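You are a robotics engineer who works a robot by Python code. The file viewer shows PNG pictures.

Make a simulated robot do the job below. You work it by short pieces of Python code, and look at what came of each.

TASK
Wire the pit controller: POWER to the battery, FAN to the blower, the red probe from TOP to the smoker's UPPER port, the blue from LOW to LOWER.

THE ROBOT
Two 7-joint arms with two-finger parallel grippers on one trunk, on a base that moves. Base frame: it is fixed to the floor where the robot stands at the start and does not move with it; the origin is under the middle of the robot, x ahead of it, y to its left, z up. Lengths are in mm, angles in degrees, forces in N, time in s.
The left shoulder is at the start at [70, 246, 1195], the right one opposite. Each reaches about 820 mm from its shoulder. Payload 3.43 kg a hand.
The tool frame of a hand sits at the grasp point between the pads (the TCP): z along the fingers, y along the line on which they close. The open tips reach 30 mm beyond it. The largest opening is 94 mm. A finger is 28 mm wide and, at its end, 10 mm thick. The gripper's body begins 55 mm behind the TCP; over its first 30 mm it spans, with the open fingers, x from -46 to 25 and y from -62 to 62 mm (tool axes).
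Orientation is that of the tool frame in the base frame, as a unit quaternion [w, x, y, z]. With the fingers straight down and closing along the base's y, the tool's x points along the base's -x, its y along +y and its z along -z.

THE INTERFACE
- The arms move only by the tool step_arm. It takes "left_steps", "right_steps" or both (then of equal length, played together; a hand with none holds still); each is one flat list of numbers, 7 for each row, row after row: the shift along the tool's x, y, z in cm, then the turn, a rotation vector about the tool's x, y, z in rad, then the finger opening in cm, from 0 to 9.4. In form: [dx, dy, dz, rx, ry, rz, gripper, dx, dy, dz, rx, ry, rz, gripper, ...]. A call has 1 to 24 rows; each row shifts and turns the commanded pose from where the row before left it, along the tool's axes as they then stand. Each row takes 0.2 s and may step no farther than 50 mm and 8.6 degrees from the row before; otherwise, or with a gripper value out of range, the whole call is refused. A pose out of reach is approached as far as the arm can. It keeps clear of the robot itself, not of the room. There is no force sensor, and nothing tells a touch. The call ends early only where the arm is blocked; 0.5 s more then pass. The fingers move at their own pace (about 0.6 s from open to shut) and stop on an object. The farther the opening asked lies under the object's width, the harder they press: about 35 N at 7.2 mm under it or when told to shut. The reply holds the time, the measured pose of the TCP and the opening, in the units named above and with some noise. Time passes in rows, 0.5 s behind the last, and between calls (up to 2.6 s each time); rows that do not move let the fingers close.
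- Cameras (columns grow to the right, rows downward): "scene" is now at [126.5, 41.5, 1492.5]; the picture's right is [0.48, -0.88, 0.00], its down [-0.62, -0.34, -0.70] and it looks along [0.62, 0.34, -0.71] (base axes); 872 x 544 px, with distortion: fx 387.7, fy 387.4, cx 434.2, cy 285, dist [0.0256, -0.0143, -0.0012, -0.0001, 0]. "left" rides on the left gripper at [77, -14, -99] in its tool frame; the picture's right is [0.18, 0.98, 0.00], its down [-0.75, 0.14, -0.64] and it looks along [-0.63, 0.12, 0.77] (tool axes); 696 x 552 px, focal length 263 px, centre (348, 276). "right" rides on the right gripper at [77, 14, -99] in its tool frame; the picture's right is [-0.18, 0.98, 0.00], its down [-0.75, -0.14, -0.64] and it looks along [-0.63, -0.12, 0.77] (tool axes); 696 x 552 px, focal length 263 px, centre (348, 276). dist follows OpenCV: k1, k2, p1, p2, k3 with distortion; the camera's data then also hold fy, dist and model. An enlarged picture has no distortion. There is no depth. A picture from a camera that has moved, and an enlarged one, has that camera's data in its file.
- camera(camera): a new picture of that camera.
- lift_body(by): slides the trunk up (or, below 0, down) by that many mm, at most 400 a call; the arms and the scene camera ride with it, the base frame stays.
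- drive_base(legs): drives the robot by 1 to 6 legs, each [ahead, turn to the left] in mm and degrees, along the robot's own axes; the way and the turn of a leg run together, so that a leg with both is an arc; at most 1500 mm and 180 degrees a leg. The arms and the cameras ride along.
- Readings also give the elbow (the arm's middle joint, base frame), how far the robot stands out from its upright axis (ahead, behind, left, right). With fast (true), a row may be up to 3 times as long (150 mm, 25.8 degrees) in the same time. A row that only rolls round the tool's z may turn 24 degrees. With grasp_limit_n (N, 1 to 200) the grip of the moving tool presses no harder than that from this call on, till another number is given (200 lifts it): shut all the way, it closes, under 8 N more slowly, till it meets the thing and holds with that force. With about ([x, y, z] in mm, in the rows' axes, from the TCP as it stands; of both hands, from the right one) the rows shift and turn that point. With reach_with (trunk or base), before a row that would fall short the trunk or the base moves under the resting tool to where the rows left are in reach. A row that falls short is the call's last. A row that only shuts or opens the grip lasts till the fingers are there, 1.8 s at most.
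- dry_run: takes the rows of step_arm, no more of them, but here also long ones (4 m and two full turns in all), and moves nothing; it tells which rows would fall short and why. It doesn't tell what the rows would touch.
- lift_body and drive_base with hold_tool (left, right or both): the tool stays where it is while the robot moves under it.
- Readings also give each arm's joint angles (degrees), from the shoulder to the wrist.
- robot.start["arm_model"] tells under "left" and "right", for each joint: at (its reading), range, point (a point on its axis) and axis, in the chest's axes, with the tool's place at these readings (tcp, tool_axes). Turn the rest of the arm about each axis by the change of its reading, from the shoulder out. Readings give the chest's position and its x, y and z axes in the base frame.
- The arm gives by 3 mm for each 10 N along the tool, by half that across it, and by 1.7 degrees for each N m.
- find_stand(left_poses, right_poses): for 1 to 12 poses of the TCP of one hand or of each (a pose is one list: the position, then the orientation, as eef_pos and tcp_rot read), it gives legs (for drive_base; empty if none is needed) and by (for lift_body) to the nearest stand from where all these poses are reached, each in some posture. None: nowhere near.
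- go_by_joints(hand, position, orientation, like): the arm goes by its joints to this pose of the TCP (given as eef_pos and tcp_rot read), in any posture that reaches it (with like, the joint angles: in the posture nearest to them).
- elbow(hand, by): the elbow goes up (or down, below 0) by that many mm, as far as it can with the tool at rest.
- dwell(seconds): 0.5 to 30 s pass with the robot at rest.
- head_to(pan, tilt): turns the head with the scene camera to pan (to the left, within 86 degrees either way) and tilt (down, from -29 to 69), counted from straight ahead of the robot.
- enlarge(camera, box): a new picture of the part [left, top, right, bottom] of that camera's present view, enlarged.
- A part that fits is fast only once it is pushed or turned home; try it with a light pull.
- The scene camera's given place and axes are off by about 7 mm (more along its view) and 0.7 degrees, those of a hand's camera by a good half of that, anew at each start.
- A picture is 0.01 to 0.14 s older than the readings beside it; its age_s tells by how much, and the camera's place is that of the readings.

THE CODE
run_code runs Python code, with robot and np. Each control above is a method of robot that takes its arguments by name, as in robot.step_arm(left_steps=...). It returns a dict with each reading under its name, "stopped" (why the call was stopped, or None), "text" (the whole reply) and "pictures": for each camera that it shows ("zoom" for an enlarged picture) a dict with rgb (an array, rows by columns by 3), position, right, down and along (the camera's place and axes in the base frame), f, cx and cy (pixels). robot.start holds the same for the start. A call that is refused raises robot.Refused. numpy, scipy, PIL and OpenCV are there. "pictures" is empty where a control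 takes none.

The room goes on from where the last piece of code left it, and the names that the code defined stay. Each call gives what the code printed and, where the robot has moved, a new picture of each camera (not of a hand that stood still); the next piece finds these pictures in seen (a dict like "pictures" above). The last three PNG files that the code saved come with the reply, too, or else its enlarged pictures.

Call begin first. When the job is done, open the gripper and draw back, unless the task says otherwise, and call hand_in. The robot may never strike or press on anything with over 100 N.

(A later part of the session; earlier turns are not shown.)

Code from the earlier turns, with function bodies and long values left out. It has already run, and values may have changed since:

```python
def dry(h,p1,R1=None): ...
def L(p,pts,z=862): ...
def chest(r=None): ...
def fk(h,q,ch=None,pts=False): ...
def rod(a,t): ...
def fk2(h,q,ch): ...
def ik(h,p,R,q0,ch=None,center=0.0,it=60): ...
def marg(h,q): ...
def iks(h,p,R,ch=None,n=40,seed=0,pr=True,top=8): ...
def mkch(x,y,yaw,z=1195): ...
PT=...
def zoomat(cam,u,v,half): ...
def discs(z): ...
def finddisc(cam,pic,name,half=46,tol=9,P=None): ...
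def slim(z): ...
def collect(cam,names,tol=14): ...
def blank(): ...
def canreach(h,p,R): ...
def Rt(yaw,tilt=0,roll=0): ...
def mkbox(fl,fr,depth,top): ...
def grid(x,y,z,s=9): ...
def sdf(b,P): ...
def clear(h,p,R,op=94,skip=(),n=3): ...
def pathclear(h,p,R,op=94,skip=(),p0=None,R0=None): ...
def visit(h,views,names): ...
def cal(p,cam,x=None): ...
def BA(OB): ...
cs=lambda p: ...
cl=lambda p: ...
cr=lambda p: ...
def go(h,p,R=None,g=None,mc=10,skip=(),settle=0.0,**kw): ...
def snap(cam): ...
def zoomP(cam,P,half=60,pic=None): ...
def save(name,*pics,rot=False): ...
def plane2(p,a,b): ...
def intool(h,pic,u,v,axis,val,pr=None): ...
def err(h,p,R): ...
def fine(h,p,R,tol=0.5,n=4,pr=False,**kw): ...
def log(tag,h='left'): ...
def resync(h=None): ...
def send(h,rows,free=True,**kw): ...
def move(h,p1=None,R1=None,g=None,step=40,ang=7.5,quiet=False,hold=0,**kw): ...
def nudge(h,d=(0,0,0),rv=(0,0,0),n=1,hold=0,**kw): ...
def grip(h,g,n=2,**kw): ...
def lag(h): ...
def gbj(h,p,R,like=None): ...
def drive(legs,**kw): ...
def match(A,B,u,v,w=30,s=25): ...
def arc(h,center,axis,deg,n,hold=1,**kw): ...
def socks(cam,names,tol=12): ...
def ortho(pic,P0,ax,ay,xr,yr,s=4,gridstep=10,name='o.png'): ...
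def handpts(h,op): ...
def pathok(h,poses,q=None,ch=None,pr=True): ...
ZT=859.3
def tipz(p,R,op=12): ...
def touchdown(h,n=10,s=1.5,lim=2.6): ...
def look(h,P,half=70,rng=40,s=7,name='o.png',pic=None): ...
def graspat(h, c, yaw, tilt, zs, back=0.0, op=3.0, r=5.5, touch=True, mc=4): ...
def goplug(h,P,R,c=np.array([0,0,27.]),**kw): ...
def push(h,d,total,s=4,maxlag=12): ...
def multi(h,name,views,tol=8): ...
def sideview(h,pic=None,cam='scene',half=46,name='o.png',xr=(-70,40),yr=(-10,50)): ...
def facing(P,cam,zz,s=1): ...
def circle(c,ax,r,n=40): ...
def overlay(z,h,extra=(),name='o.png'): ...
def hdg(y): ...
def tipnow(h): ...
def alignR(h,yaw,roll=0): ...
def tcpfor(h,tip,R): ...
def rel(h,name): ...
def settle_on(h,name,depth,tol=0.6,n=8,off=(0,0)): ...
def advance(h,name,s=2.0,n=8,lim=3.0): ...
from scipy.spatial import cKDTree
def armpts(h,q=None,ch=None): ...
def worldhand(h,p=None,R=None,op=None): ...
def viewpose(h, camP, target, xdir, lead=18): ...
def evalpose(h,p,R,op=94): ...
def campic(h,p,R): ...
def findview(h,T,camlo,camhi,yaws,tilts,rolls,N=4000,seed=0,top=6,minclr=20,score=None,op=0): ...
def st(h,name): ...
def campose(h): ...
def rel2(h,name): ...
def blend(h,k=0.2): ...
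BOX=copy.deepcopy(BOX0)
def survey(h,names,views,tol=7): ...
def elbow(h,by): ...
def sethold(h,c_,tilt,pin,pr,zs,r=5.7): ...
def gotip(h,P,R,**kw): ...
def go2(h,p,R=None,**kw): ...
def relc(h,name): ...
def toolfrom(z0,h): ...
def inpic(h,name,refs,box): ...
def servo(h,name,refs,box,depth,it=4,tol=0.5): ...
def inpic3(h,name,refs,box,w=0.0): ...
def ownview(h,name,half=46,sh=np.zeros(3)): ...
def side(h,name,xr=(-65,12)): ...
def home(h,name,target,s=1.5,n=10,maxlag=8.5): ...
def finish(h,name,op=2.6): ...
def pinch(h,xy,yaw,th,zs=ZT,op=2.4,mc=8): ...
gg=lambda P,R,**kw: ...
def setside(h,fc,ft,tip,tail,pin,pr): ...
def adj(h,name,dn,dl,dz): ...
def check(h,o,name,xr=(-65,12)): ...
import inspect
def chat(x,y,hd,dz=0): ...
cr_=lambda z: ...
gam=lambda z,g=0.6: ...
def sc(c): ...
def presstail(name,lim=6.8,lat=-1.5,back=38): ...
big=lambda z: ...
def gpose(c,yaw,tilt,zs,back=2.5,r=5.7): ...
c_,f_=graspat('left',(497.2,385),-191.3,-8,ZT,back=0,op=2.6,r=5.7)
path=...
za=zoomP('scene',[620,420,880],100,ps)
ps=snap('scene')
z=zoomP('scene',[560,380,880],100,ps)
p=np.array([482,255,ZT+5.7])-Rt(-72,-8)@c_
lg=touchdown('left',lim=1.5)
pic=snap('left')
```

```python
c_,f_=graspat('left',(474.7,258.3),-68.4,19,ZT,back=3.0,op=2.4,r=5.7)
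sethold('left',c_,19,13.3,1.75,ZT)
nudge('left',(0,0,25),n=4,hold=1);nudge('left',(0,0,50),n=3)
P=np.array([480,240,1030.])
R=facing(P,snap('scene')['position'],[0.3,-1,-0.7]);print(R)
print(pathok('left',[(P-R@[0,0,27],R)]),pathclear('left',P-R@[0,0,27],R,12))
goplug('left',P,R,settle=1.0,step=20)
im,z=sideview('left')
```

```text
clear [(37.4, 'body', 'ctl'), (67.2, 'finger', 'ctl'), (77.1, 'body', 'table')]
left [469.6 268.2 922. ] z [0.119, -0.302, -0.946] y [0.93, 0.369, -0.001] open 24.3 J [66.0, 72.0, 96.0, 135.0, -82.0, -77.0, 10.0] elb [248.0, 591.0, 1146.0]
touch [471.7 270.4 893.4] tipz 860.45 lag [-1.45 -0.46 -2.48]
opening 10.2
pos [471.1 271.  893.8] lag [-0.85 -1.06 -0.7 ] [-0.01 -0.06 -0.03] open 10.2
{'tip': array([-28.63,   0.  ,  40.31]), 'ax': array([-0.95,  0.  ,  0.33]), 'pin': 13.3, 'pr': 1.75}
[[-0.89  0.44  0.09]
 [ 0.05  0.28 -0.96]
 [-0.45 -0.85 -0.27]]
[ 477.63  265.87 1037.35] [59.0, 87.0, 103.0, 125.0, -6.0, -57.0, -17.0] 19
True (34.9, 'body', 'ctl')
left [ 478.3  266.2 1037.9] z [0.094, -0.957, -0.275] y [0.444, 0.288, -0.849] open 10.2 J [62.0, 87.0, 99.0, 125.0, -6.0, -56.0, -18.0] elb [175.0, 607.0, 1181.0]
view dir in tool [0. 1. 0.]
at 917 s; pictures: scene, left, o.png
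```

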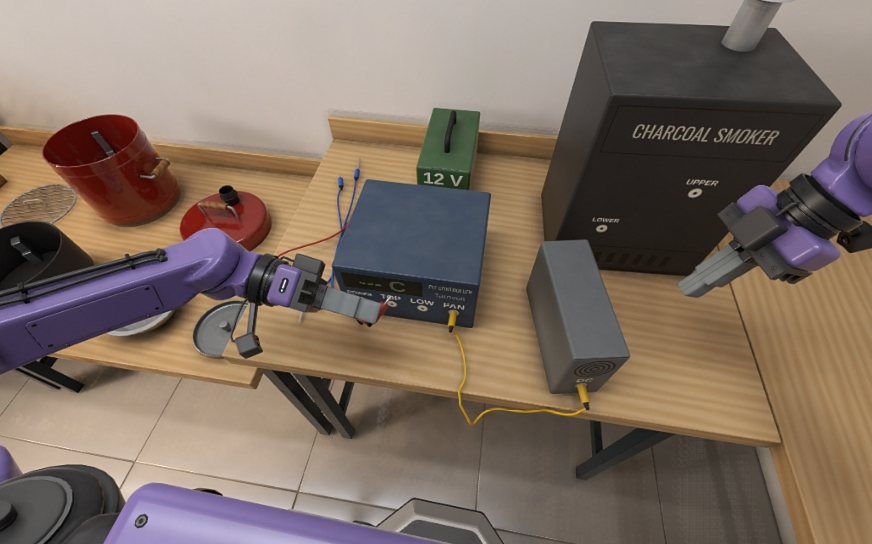

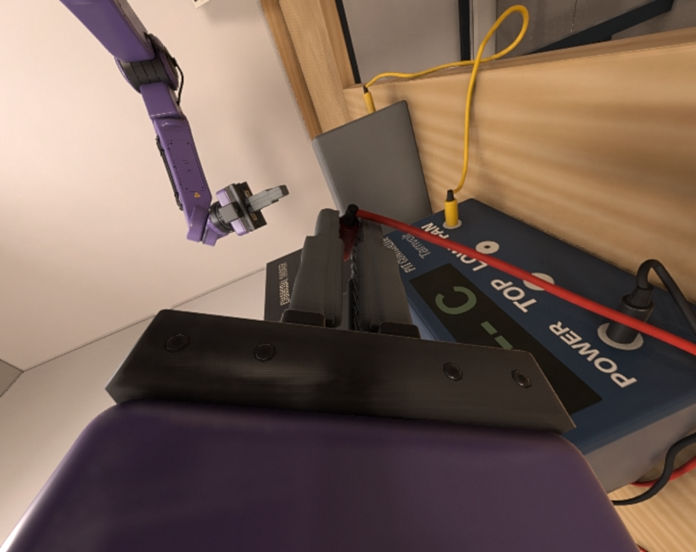

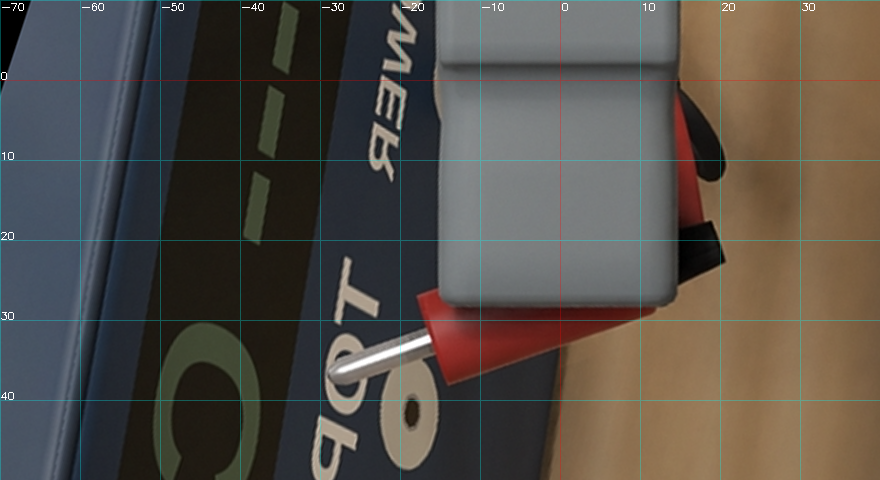

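```python
setside('left',-0.25,28.4,(-29.0,37.2),(19.7,20.2),13.5,1.75)
n=hdg(6.15);l=np.array([-n[1],n[0],0]);R=alignR('left',6.15)
print(pathok('left',[(tcpfor('left',PT['TOP']-n*55+[0,0,50],R),R),(tcpfor('left',PT['TOP']-n*35,R),R),(tcpfor('left',PT['TOP']+n*13,R),R)]))
gotip('left',PT['TOP']-n*45+[0,0,50],R,step=20)
gotip('left',PT['TOP']-n*30-l*1.5,R,step=15,settle=0.5)
T=PT['TOP']-n*6
def sc(c):
    d=c-T; return np.linalg.norm(d)+2*abs(d@n+35)+2*abs(d[2]-35)
BOX['fanplug']=dict(c=PT['FAN']-n*22,R=np.column_stack([n,l,[0,0,1]]),h=np.array([22,7,7.]))
BOX['powplug']=dict(c=PT['POWER']-n*22,R=np.column_stack([n,l,[0,0,1]]),h=np.array([22,7,7.]))
BOX['ycord']=dict(c=np.array([490,125,875.]),R=np.eye(3),h=np.array([55,35,25.]))
res=findview('right',T,T+[-70,-260,15],T+[10,-100,100],(40,170),(0,60),(-30,30),N=9000,top=8,score=sc,minclr=18)
```

```text
{'tip': array([-28.75,   0.  ,  38.8 ]), 'ax': array([-0.94,  0.  ,  0.33]), 'pin': 13.5, 'pr': 1.75} 19.242867637388724 51.58187666225416
fail at [475.7  255.7  986.64] 0.6 [ 71.  83. 103. 143. -80. -62.  67.]
False
every row is in reach
left [486.8 257.4 987.8] z [0.328, 0.034, -0.944] y [-0.109, 0.994, -0.002] open 10.2 J [76.0, 60.0, 97.0, 141.0, -83.0, -108.0, 115.0] elb [306.0, 568.0, 1156.0]
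left [499.8 257.7 937.1] z [0.326, 0.031, -0.945] y [-0.107, 0.994, -0.004] open 10.2 J [70.0, 58.0, 94.0, 136.0, -94.0, -102.0, 112.0] elb [309.0, 561.0, 1134.0]
274 [477. 146. 961.] [141.  50. -22.] clr 19 link 31 (123, 121) cam [564.  54. 961.] [73.0, 38.0, 89.0, 109.0, -45.0, -59.0, -76.0]
329 [465. 133. 966.] [147.  39. -13.] clr 20 link 68 (72, 148) cam [556.  49. 990.] [81.0, 35.0, 86.0, 111.0, -47.0, -69.0, -60.0]
343 [475. 165. 948.] [112.  48.  -6.] clr 19 link 37 (200, 228) cam [509.  44. 956.] [78.0, 37.0, 81.0, 116.0, -70.0, -42.0, -30.0]
351 [480. 164. 952.] [110.  49.   0.] clr 19 link 37 (210, 240) cam [509.  41. 958.] [79.0, 36.0, 82.0, 114.0, -63.0, -44.0, -29.0]
443 [447. 142. 977.] [141.  32. -28.] clr 26 link 79 (143, 89) cam [ 519.   43. 1008.] [82.0, 40.0, 84.0, 127.0, -77.0, -52.0, -47.0]
472 [446. 146. 977.] [117.  47.  17.] clr 18 link 62 (130, 284) cam [495.  30. 992.] [83.0, 34.0, 82.0, 111.0, -38.0, -62.0, -27.0]
at 922 s; pictures: scene, left
```

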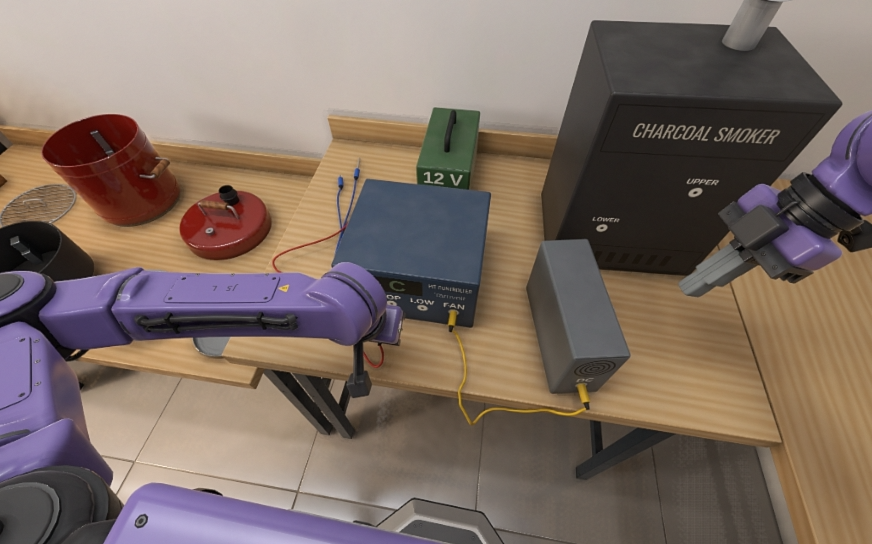

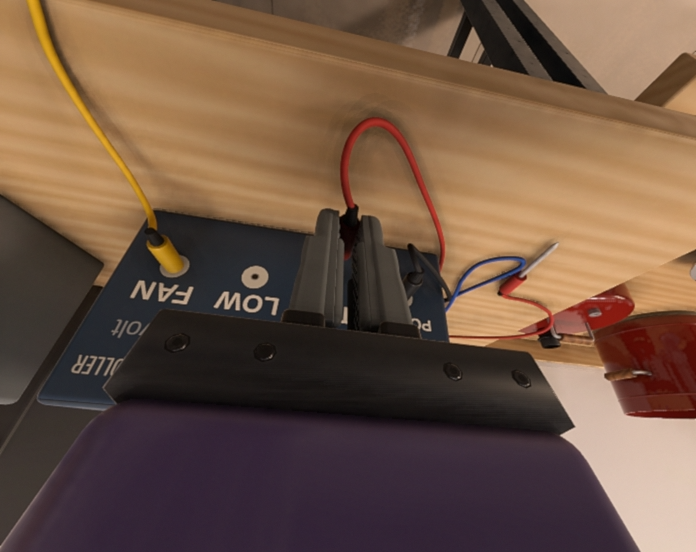

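```python
po,Ro=np.array([477,140,964.]),Rt(141,50,-22)
print(clear('right',po,Ro,0))
def gap2(h,p,R,o=None,po_=None,Ro_=None):
    o='left' if h=='right' else 'right'
    return cKDTree(worldhand(o) if po_ is None else worldhand(o,po_,Ro_)).query(worldhand(h,p,R))[0].min()
print(gap2('right',po,Ro),gap2('right',po,Ro,po_=tcpfor('left',PT['TOP']+n*14,R),Ro_=R))
go2('right',[500,-40,1110],Rt(125,40,-10))
go2('right',po+[0,-40,70],Ro,step=25)
go2('right',po,Ro,step=15,settle=0.5)
gotip('left',PT['TOP']-n*12-l*1.5,R,step=8,mc=3,settle=0.8)
check('left','right','TOP')
```

```text
[(11.0, 'body', 'blower'), (17.1, 'cam', 'blower'), (24.3, 'body', 'ctl')]
30.587792043861235 45.25640971655778
right [ 500.4  -41.3 1114. ] z [-0.262, 0.6, -0.755] y [-0.807, -0.566, -0.17] open 0.0 J [107.0, 72.0, 83.0, 126.0, -22.0, -85.0, -49.0] elb [357.0, -430.0, 1223.0]
right [ 474.8  101.8 1033.6] z [-0.446, 0.671, -0.593] y [-0.585, -0.72, -0.374] open 0.0 J [86.0, 47.0, 86.0, 117.0, -32.0, -63.0, -76.0] elb [453.0, -341.0, 1178.0]
Traceback (most recent call last):
  File "code161", line 9, in <module>
    go2('right',po,Ro,step=15,settle=0.5)
    ~~~^^^^^^^^^^^^^^^^^^^^^^^^^^^^^^^^^^
  File "code95", line 9, in go2
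    return go(h,p,R,**kw)
  File "code29", line 5, in go
    if c[0]<mc: raise Exception(f'too near {c}')
                ^^^^^^^^^^^^^^^^^^^^^^^^^^^^^^^^
Exception: too near (-2.8, 'cam', 'blower')
at 925 s; pictures: scene, right
```

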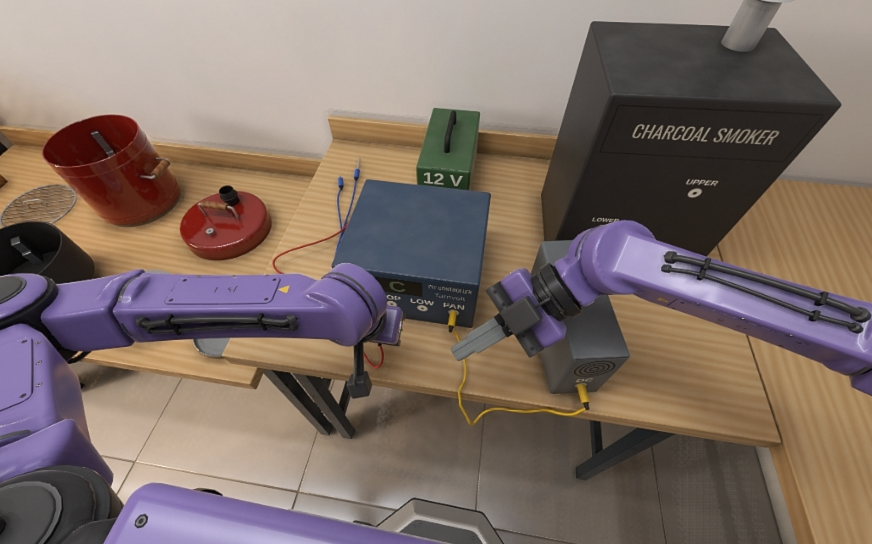

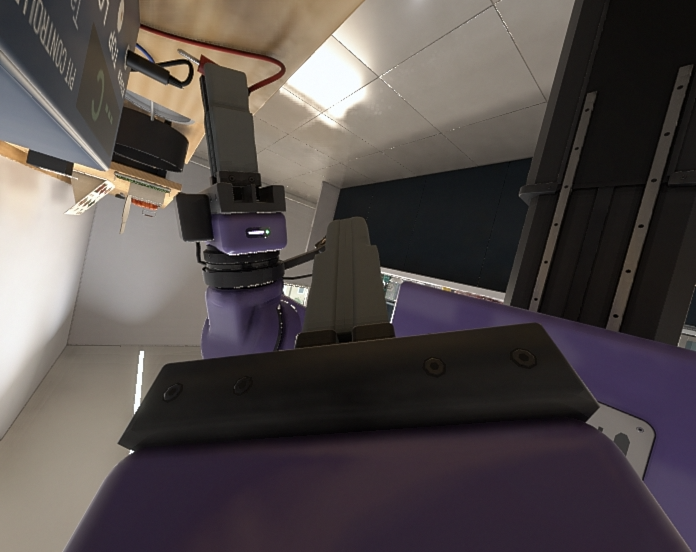

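```python
po=np.array([474,148,966.])
gotip('left',PT['TOP']-n*12-l*1.5,R,step=8,mc=3)
for p_ in ([470,140,1030.],[472,148,1000.],po): print(gap2('right',np.array(p_),Ro),clear('right',p_,Ro,0,n=2))
go2('right',[470,140,1030.],Ro,step=15)
go2('right',[472,148,1000.],Ro,step=15)
go2('right',po,Ro,step=12,settle=0.8)
check('left','right','TOP')
```

```text
left [517.5 260.  934.8] z [0.326, 0.031, -0.945] y [-0.107, 0.994, -0.004] open 10.2 J [70.0, 56.0, 95.0, 133.0, -94.0, -101.0, 109.0] elb [313.0, 556.0, 1131.0]
25.743953519240225 [(26.9, 'cam', 'blower'), (63.9, 'cam', 'ctl')]
22.94932951325557 [(27.5, 'cam', 'blower'), (45.0, 'body', 'blower')]
31.3894754982362 [(17.9, 'body', 'blower'), (25.6, 'cam', 'blower')]
right [ 468.3  139.5 1030.8] z [-0.447, 0.669, -0.594] y [-0.584, -0.721, -0.373] open 0.0 J [86.0, 40.0, 85.0, 115.0, -34.0, -58.0, -74.0] elb [473.0, -315.0, 1175.0]
Traceback (most recent call last):
  File "code162", line 5, in <module>
    go2('right',[472,148,1000.],Ro,step=15)
    ~~~^^^^^^^^^^^^^^^^^^^^^^^^^^^^^^^^^^^^
  File "code95", line 8, in go2
    if m<25: raise Exception(f'near other arm {m}')
             ^^^^^^^^^^^^^^^^^^^^^^^^^^^^^^^^^^^^^^
Exception: near other arm 23.14155675321448
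at 928 s; pictures: scene, right, left
```

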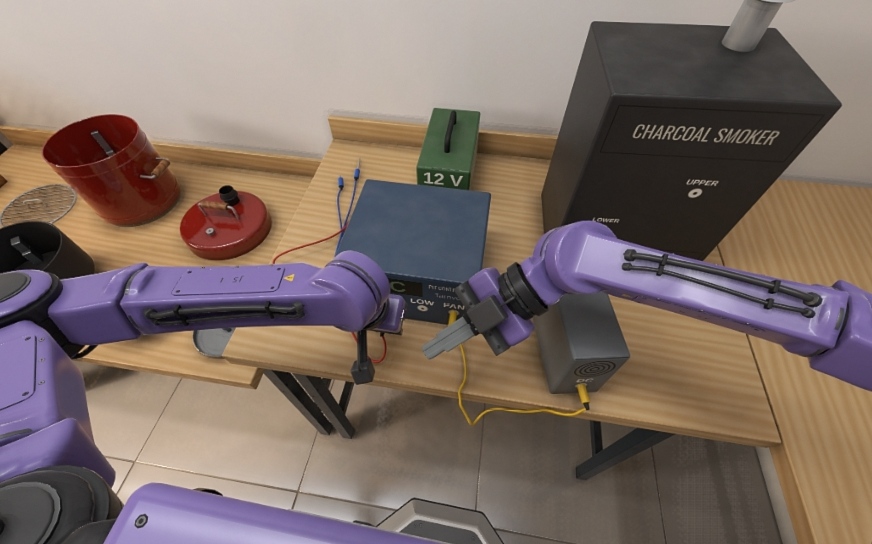

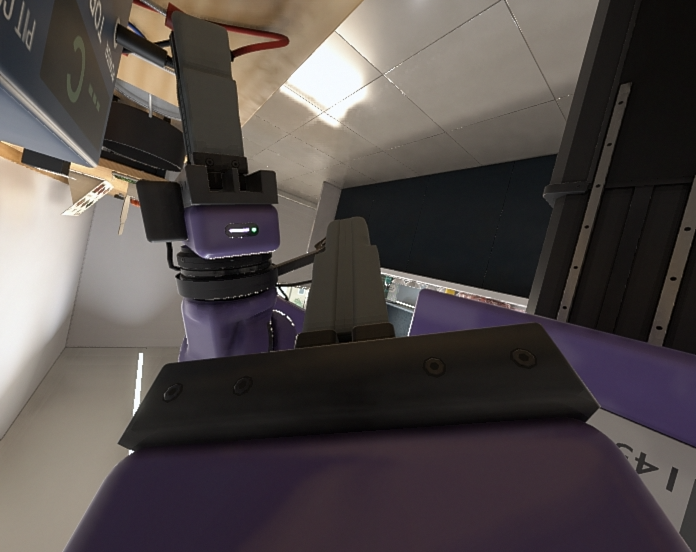

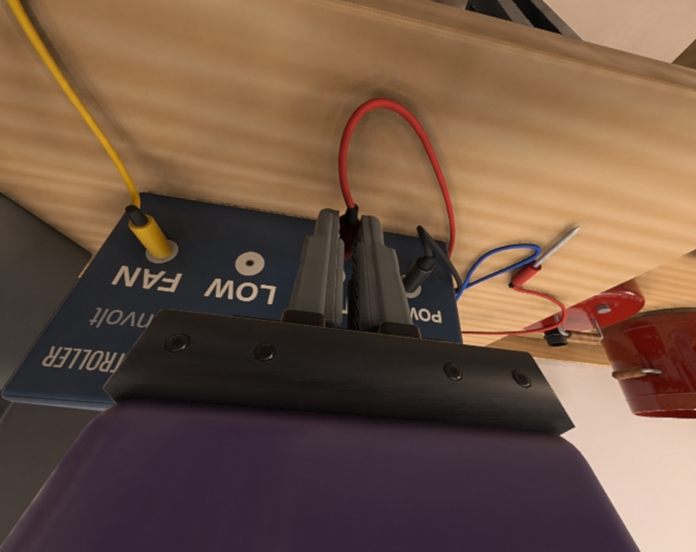

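```python
go2('right',[468,141,995.],Ro,step=15)
go2('right',po+[-2,0,0],Ro,step=12,settle=0.8)
check('left','right','TOP')
```

```text
right [470.  140.6 994.3] z [-0.445, 0.672, -0.592] y [-0.585, -0.719, -0.376] open 0.0 J [83.0, 39.0, 83.0, 113.0, -37.0, -56.0, -78.0] elb [472.0, -309.0, 1162.0]
right [472.7 149.  965.3] z [-0.446, 0.67, -0.593] y [-0.584, -0.72, -0.374] open 0.0 J [80.0, 37.0, 82.0, 110.0, -39.0, -54.0, -80.0] elb [476.0, -298.0, 1148.0]
cmd [-12.21  -1.26  -0.39] meas [-12.84  -0.34  -1.93] cam [-13.52  -1.2   -0.62]
per mm lateral: back 0.16 up 0.26
at 931 s; pictures: scene, right, o.png
```

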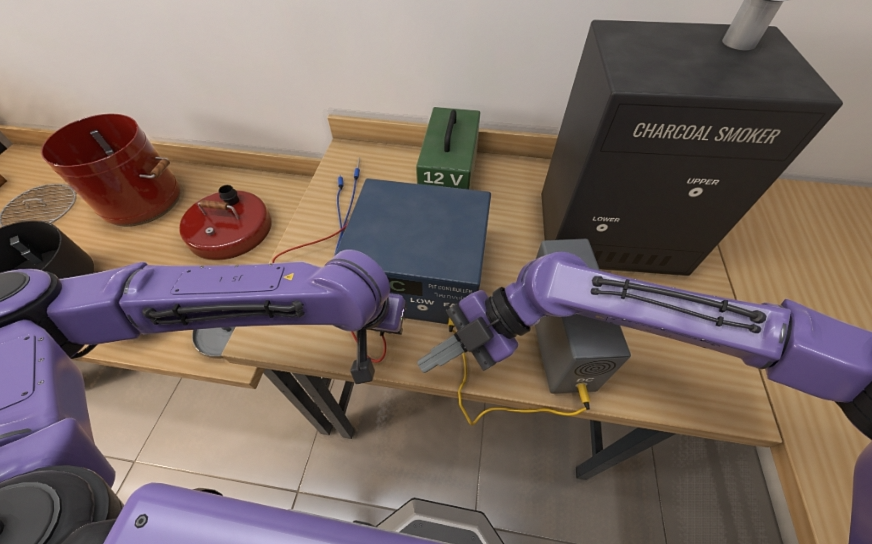

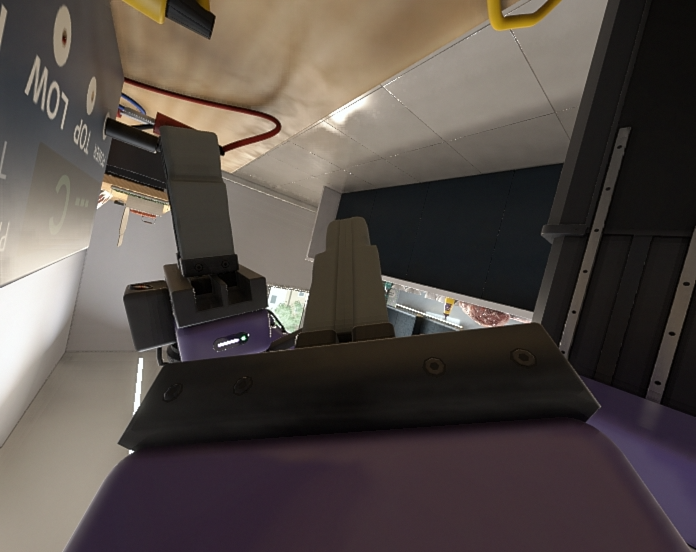

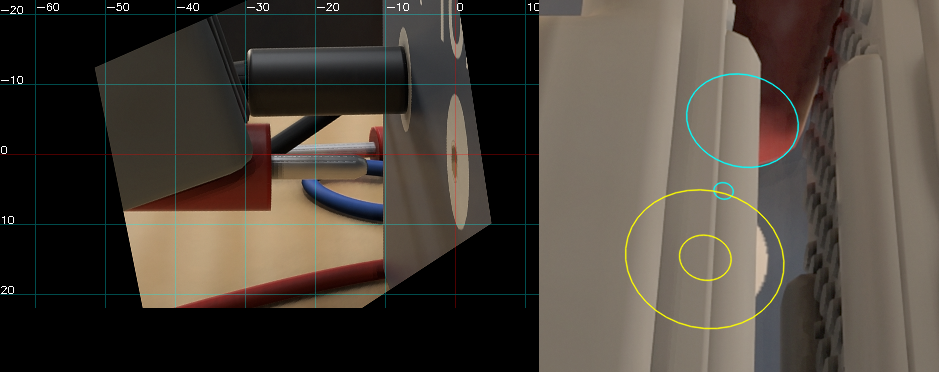

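```python
adj('left','TOP',9,-2.0,1.3)
check('left','right','TOP')
```

```text
cmd [-3.21 -3.26  0.91] meas [-3.28 -3.08  0.47] cam [-4.58 -4.6   1.58]
per mm lateral: back 0.16 up 0.26
at 932 s; pictures: scene, left, o.png
```

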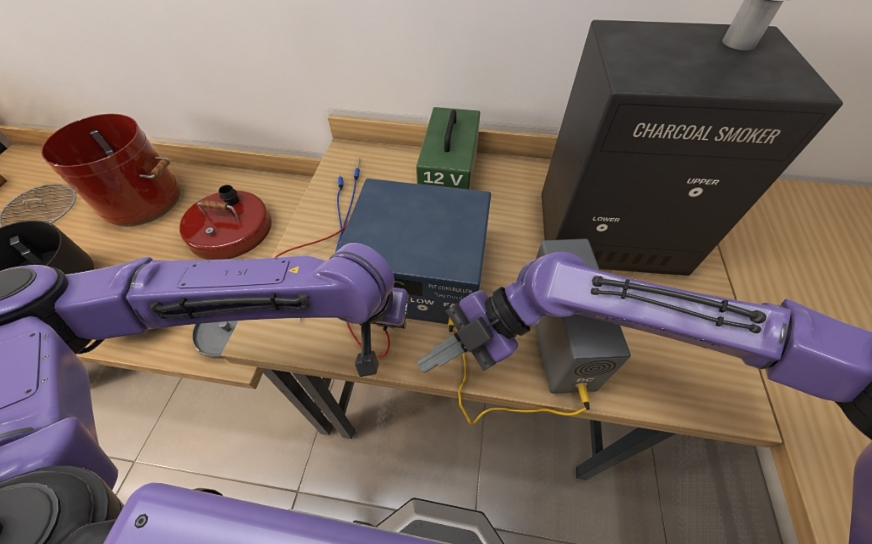

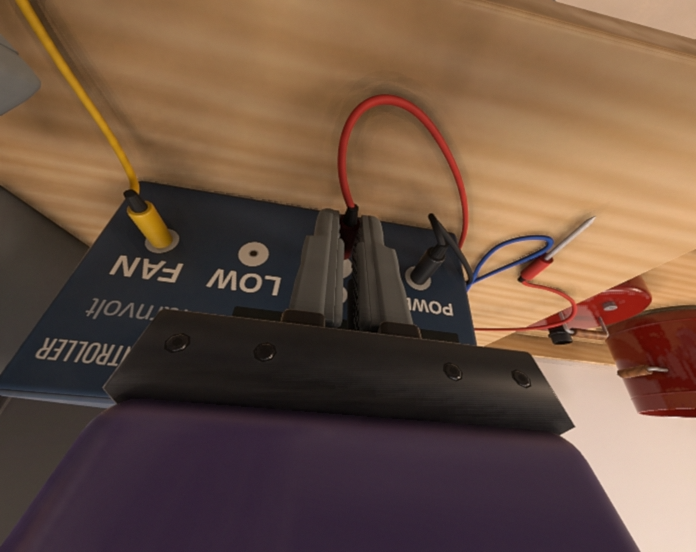

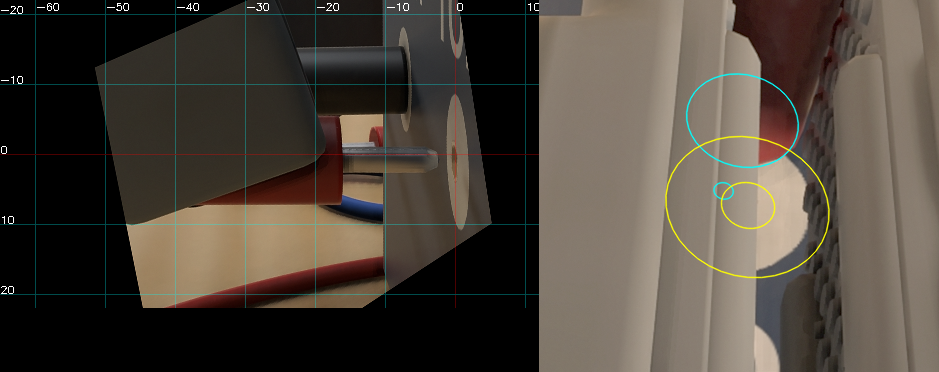

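```python
adj('left','TOP',1.5,0.4,0)
for i in range(3):
    nudge('left',n*2,hold=2,free=False);st('left','TOP')
check('left','right','TOP')
```

```text
rel [ 1.45 -4.    0.87] lag [-1.21  1.03 -0.02] rot [ 0.18 -0.08  0.02] 10.2
rel [ 1.34 -3.65  1.29] lag [ 0.85  0.63 -0.52] rot [ 0.3  -0.19  0.04] 10.2
rel [ 1.41 -3.09  0.78] lag [ 2.78 -0.07 -0.02] rot [ 0.4  -0.18  0.17] 10.2
cmd [ 4.29 -2.86  0.91] meas [ 1.41 -3.09  0.78] cam [ 2.09 -4.08  0.43]
per mm lateral: back 0.16 up 0.26
at 935 s; pictures: scene, left, o.png
```

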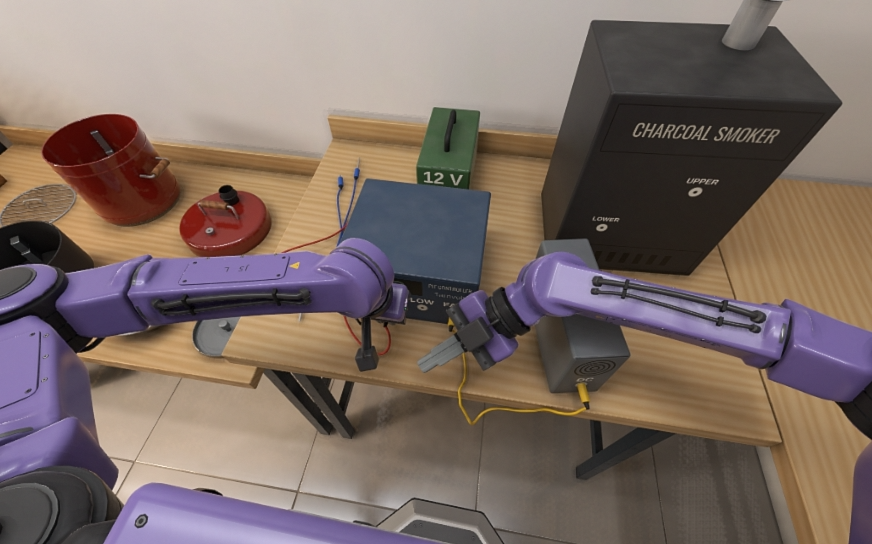

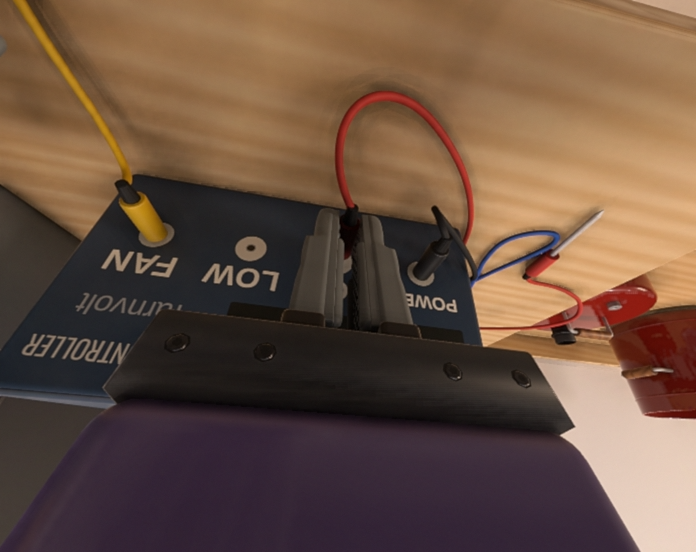

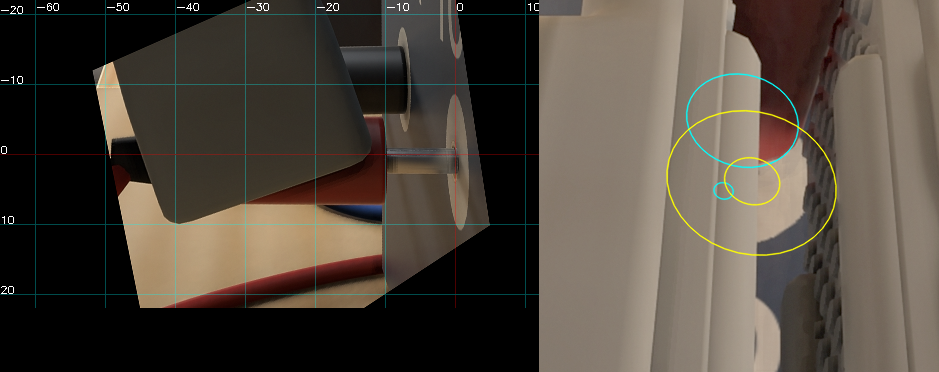

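```python
home('left','TOP',13.5,n=12,maxlag=9)
check('left','right','TOP')
```

```text
rel [ 3.29 -3.09  1.63] lag [ 2.29  0.14 -1.02] rot [ 0.33 -0.41 -0.08] 10.2
rel [ 6.85 -2.23  1.41] lag [ 0.29 -0.59 -0.72] rot [ 0.23 -0.3  -0.21] 10.2
rel [ 7.17 -2.13  1.41] lag [ 1.47 -0.75 -0.72] rot [ 0.22 -0.3  -0.09] 10.2
rel [ 8.01 -3.2   1.03] lag [ 2.07  0.25 -0.42] rot [ 0.33 -0.41 -0.08] 10.2
rel [ 8.05 -2.71  1.57] lag [ 3.42 -0.24 -1.12] rot [ 0.22 -0.66  0.02] 10.2
rel [ 8.46 -2.66  1.57] lag [ 4.51 -0.29 -1.12] rot [ 0.22 -0.66  0.02] 10.2
rel [ 8.97 -3.47  2.38] lag [ 5.51  0.67 -1.92] rot [ 0.12 -0.65 -0.12] 10.2
rel [ 9.27 -3.51  2.38] lag [ 6.71  0.7  -1.92] rot [ 0.12 -0.65 -0.12] 10.2
rel [13.02 -3.71  0.96] lag [ 4.51  0.9  -0.42] rot [ 0.11 -0.54 -0.11] 10.2
rel [12.96 -3.7   0.88] lag [ 6.01  0.9  -0.42] rot [ 0.25 -0.64 -0.21] 10.2
rel [13.   -3.71  0.89] lag [ 7.41  0.91 -0.52] rot [ 0.26 -0.77 -0.2 ] 10.2
cmd [20.79 -2.86  0.91] meas [13.   -3.71  0.89] cam [12.01 -3.71  0.97]
per mm lateral: back 0.18 up 0.27
at 943 s; pictures: scene, left, o.png
```

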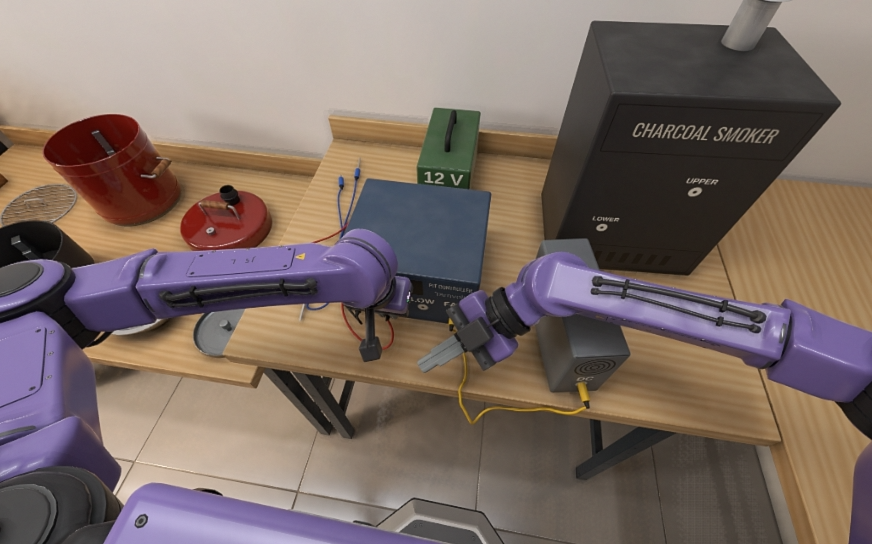

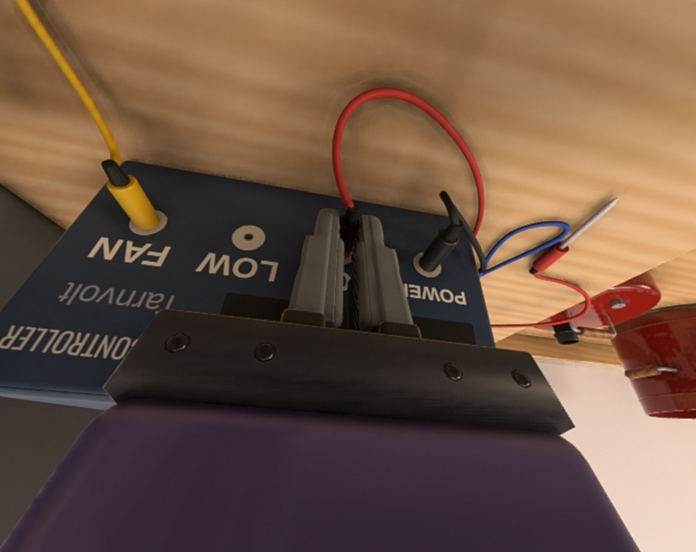

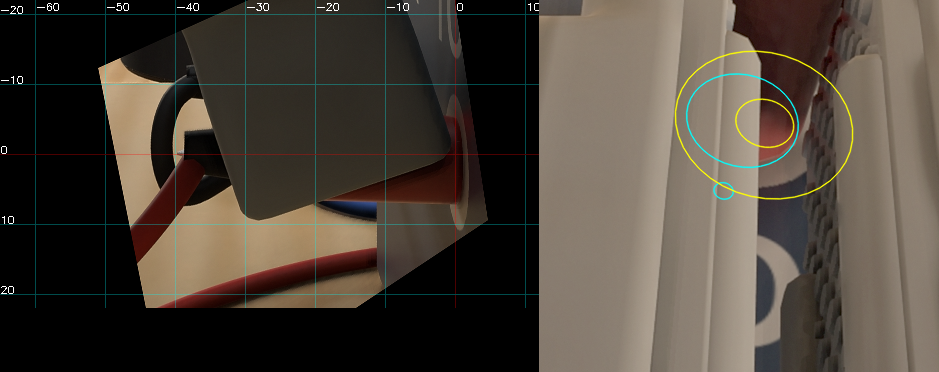

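```python
finish('left','TOP')
z=zoomP('right',PT['TOP']-n*12,46);save('s.png',gam(z))
```

```text
rel [13.09 -3.77  1.05] lag [-1.2   0.87 -0.12] rot [ 0.2   0.04 -0.09] 10.2
rel [13.07 -3.68  0.98] lag [ 5.99  0.81 -0.52] rot [ 0.23 -0.64 -0.1 ] 10.2
rel [13.03 -3.77  0.91] lag [ 1.2   0.88 -0.22] rot [ 0.22 -0.3  -0.09] 10.2
opening 26.1
at 950 s; pictures: scene, left, s.png
```

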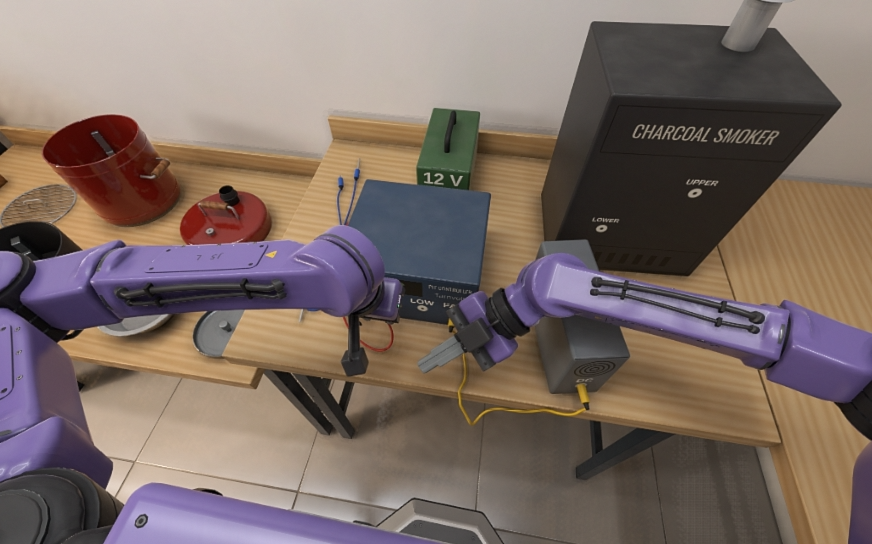

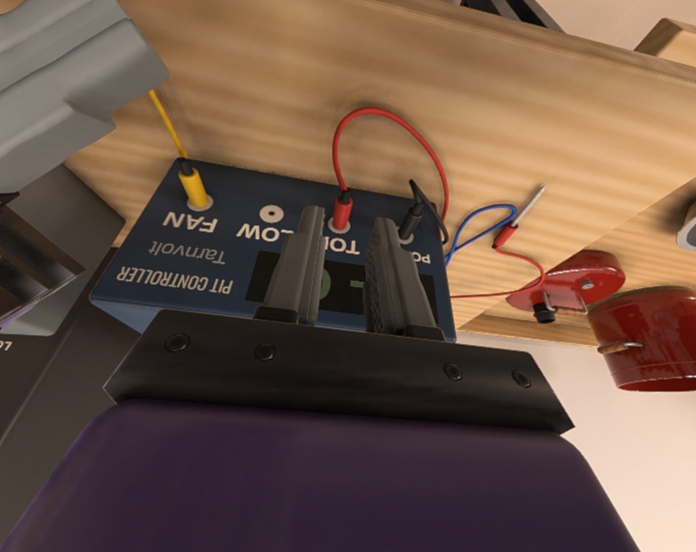

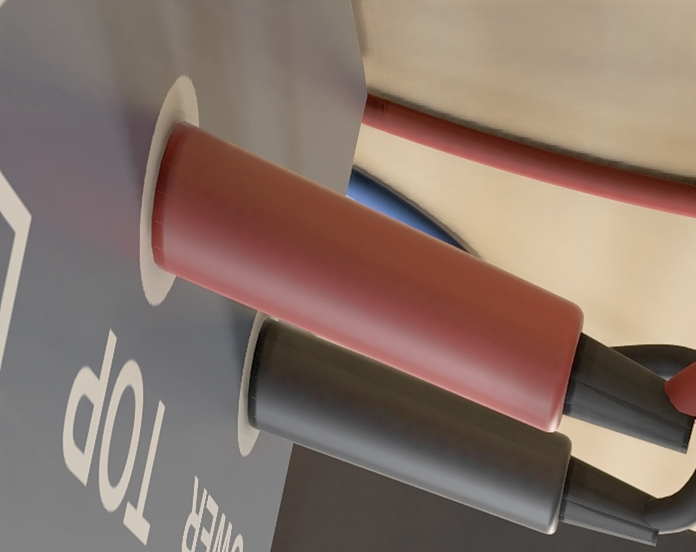

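```python
nudge('left',(0,45,40),n=3)
go2('right',[468,141,1030.],Ro,step=15)
go2('right',[480,60,1090.],Ro,step=25)
go2('right',[520,-300,1140],Rt(100,25))
BOX['topplug']=dict(c=PT['TOP']-n*22,R=np.column_stack([n,l,[0,0,1]]),h=np.array([22,7,7.]))
go('left',[560,420,1080],Rt(-60,5))
go('left',[640,400,1060],Rt(-100,5),settle=0.8)
pic=snap('left')
im2=ortho(pic,[0,0,ZT+3],np.array([0,-1.,0]),np.array([-1.,0,0]),(-600,-230),(-900,-430),s=2.2,gridstep=50,name='o.png')
za=zoomP('left',[570,370,870],60,pic);zb=zoomP('left',[740,400,870],60,pic);save('s.png',gam(za,.8),gam(zb,.8))
```

```text
right [ 467.   141.4 1031.1] z [-0.444, 0.67, -0.594] y [-0.584, -0.72, -0.375] open 0.0 J [87.0, 40.0, 85.0, 115.0, -34.0, -58.0, -74.0] elb [473.0, -314.0, 1182.0]
right [ 479.6   61.6 1091.8] z [-0.444, 0.67, -0.594] y [-0.584, -0.72, -0.375] open 0.0 J [93.0, 55.0, 89.0, 120.0, -21.0, -71.0, -73.0] elb [429.0, -374.0, 1204.0]
right [ 523.6 -302.  1138.6] z [-0.073, 0.416, -0.906] y [-0.985, -0.172, 0.001] open 0.0 J [112.0, 98.0, 88.0, 113.0, -12.0, -130.0, -24.0] elb [233.0, -465.0, 1192.0]
left [ 560.5  420.3 1080.5] z [0.044, -0.076, -0.996] y [0.864, 0.503, -0.0] open 26.1 J [80.0, 69.0, 113.0, 109.0, -44.0, -124.0, 17.0] elb [265.0, 589.0, 1189.0]
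left [ 641.   401.2 1061.2] z [-0.019, -0.086, -0.996] y [0.985, -0.171, -0.004] open 26.1 J [76.0, 50.0, 116.0, 87.0, -47.0, -130.0, -24.0] elb [341.0, 542.0, 1167.0]
at 963 s; pictures: scene, right, left, o.png, s.png
```

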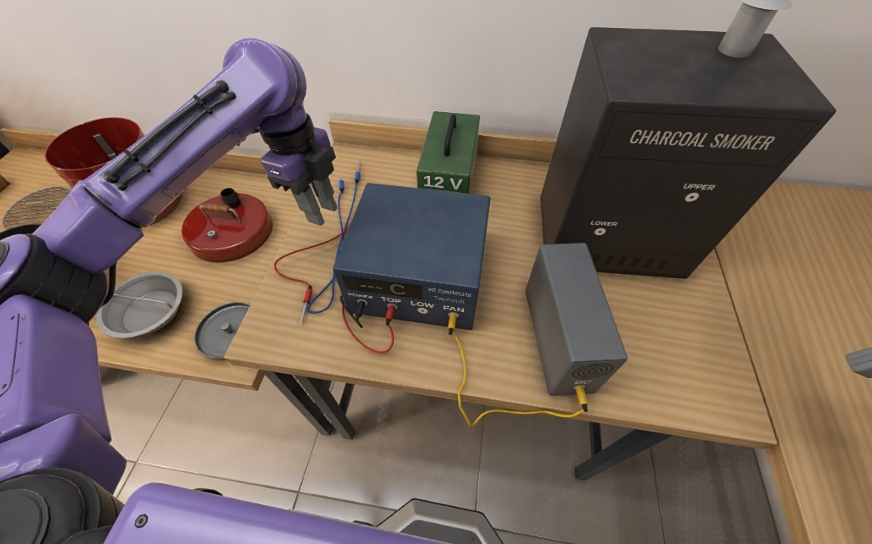

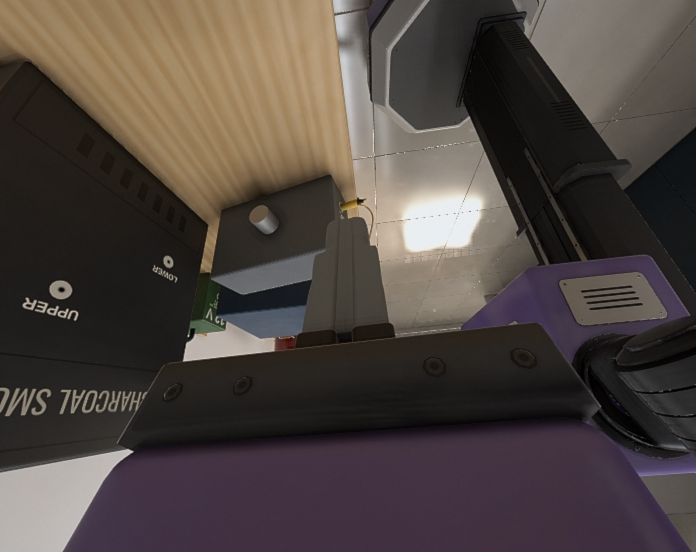

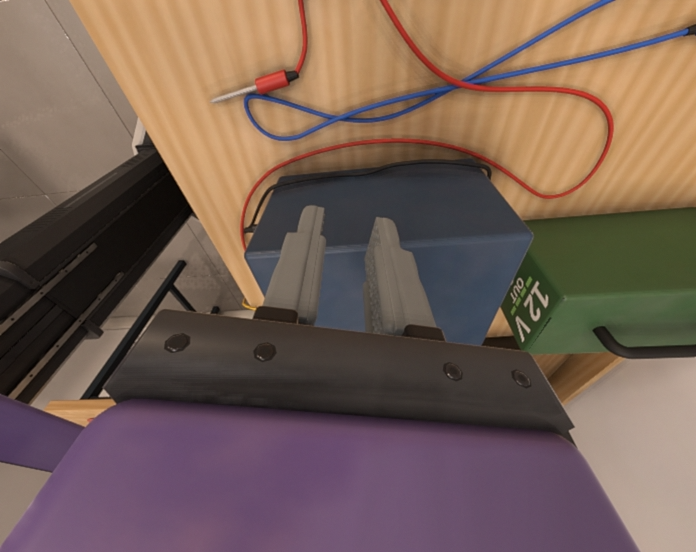

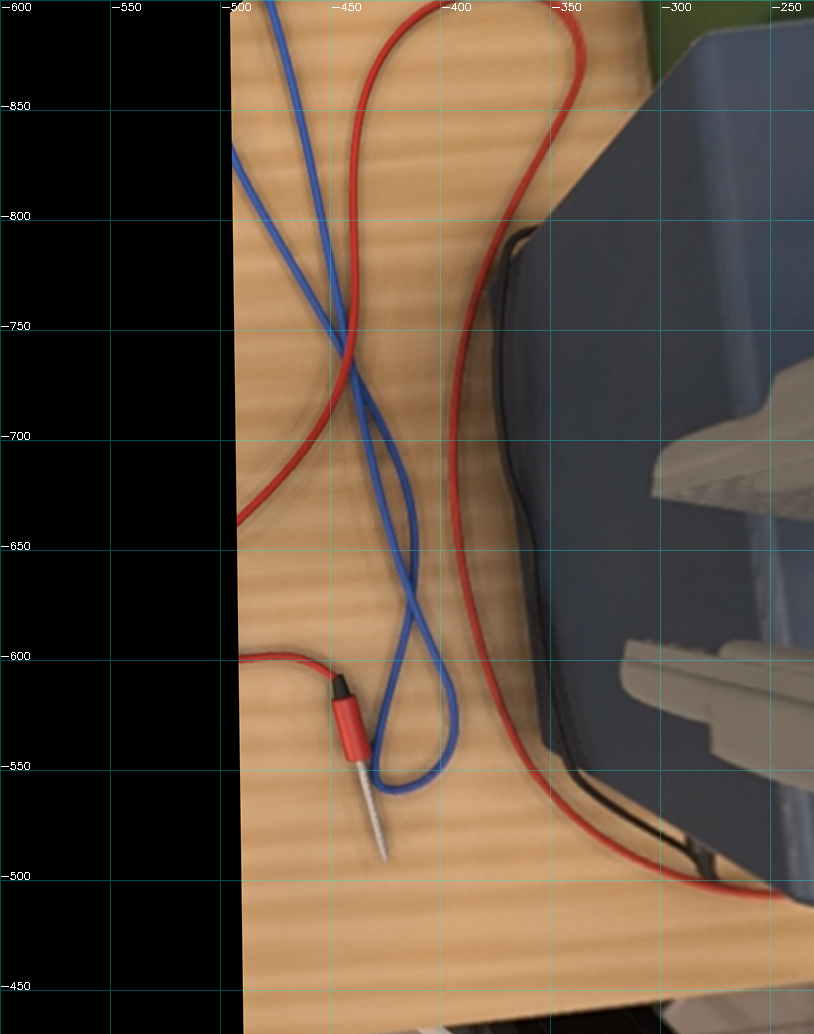

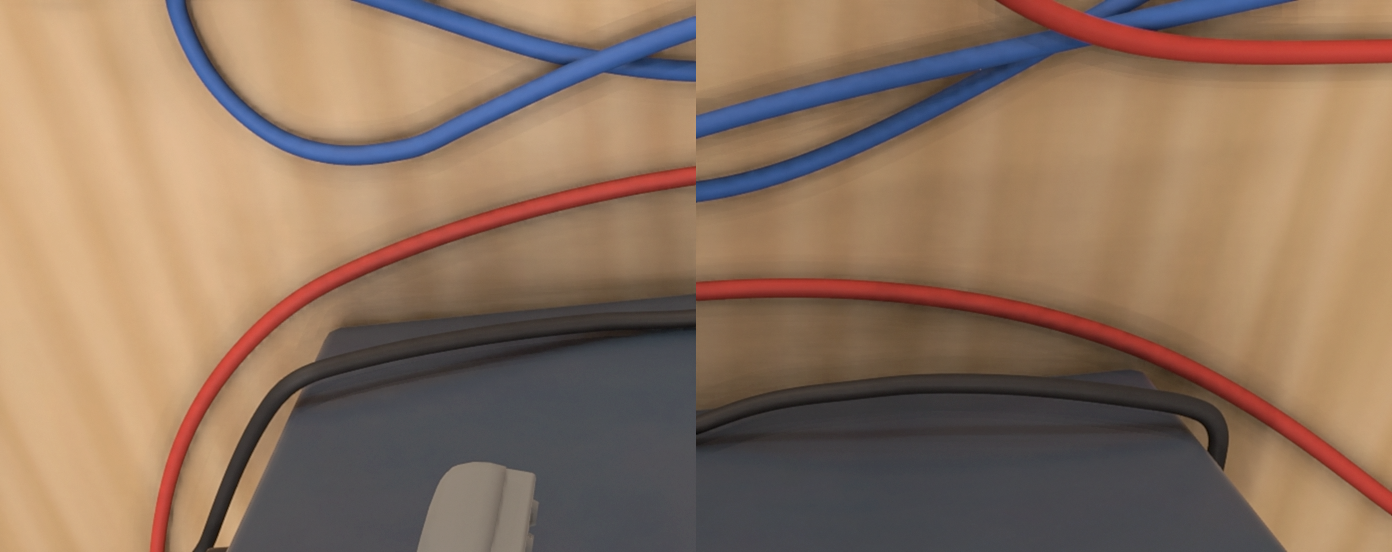

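```python
go('left',[560,440,1030],Rt(-166,0))
go('left',[530,432,965],Rt(-166,0),settle=0.8)
im=look('left',[545,435,ZT+4],half=80,rng=55,s=7)
```

```text
left [ 561.4  440.  1029.9] z [-0.0, 0.002, -1.0] y [0.24, -0.971, -0.002] open 26.1 J [64.0, 67.0, 124.0, 108.0, -52.0, -128.0, -89.0] elb [264.0, 583.0, 1152.0]
left [534.2 434.2 966.1] z [-0.0, 0.002, -1.0] y [0.24, -0.971, -0.002] open 26.1 J [56.0, 72.0, 120.0, 114.0, -64.0, -112.0, -96.0] elb [238.0, 592.0, 1150.0]
at 967 s; pictures: scene, left, o.png
```

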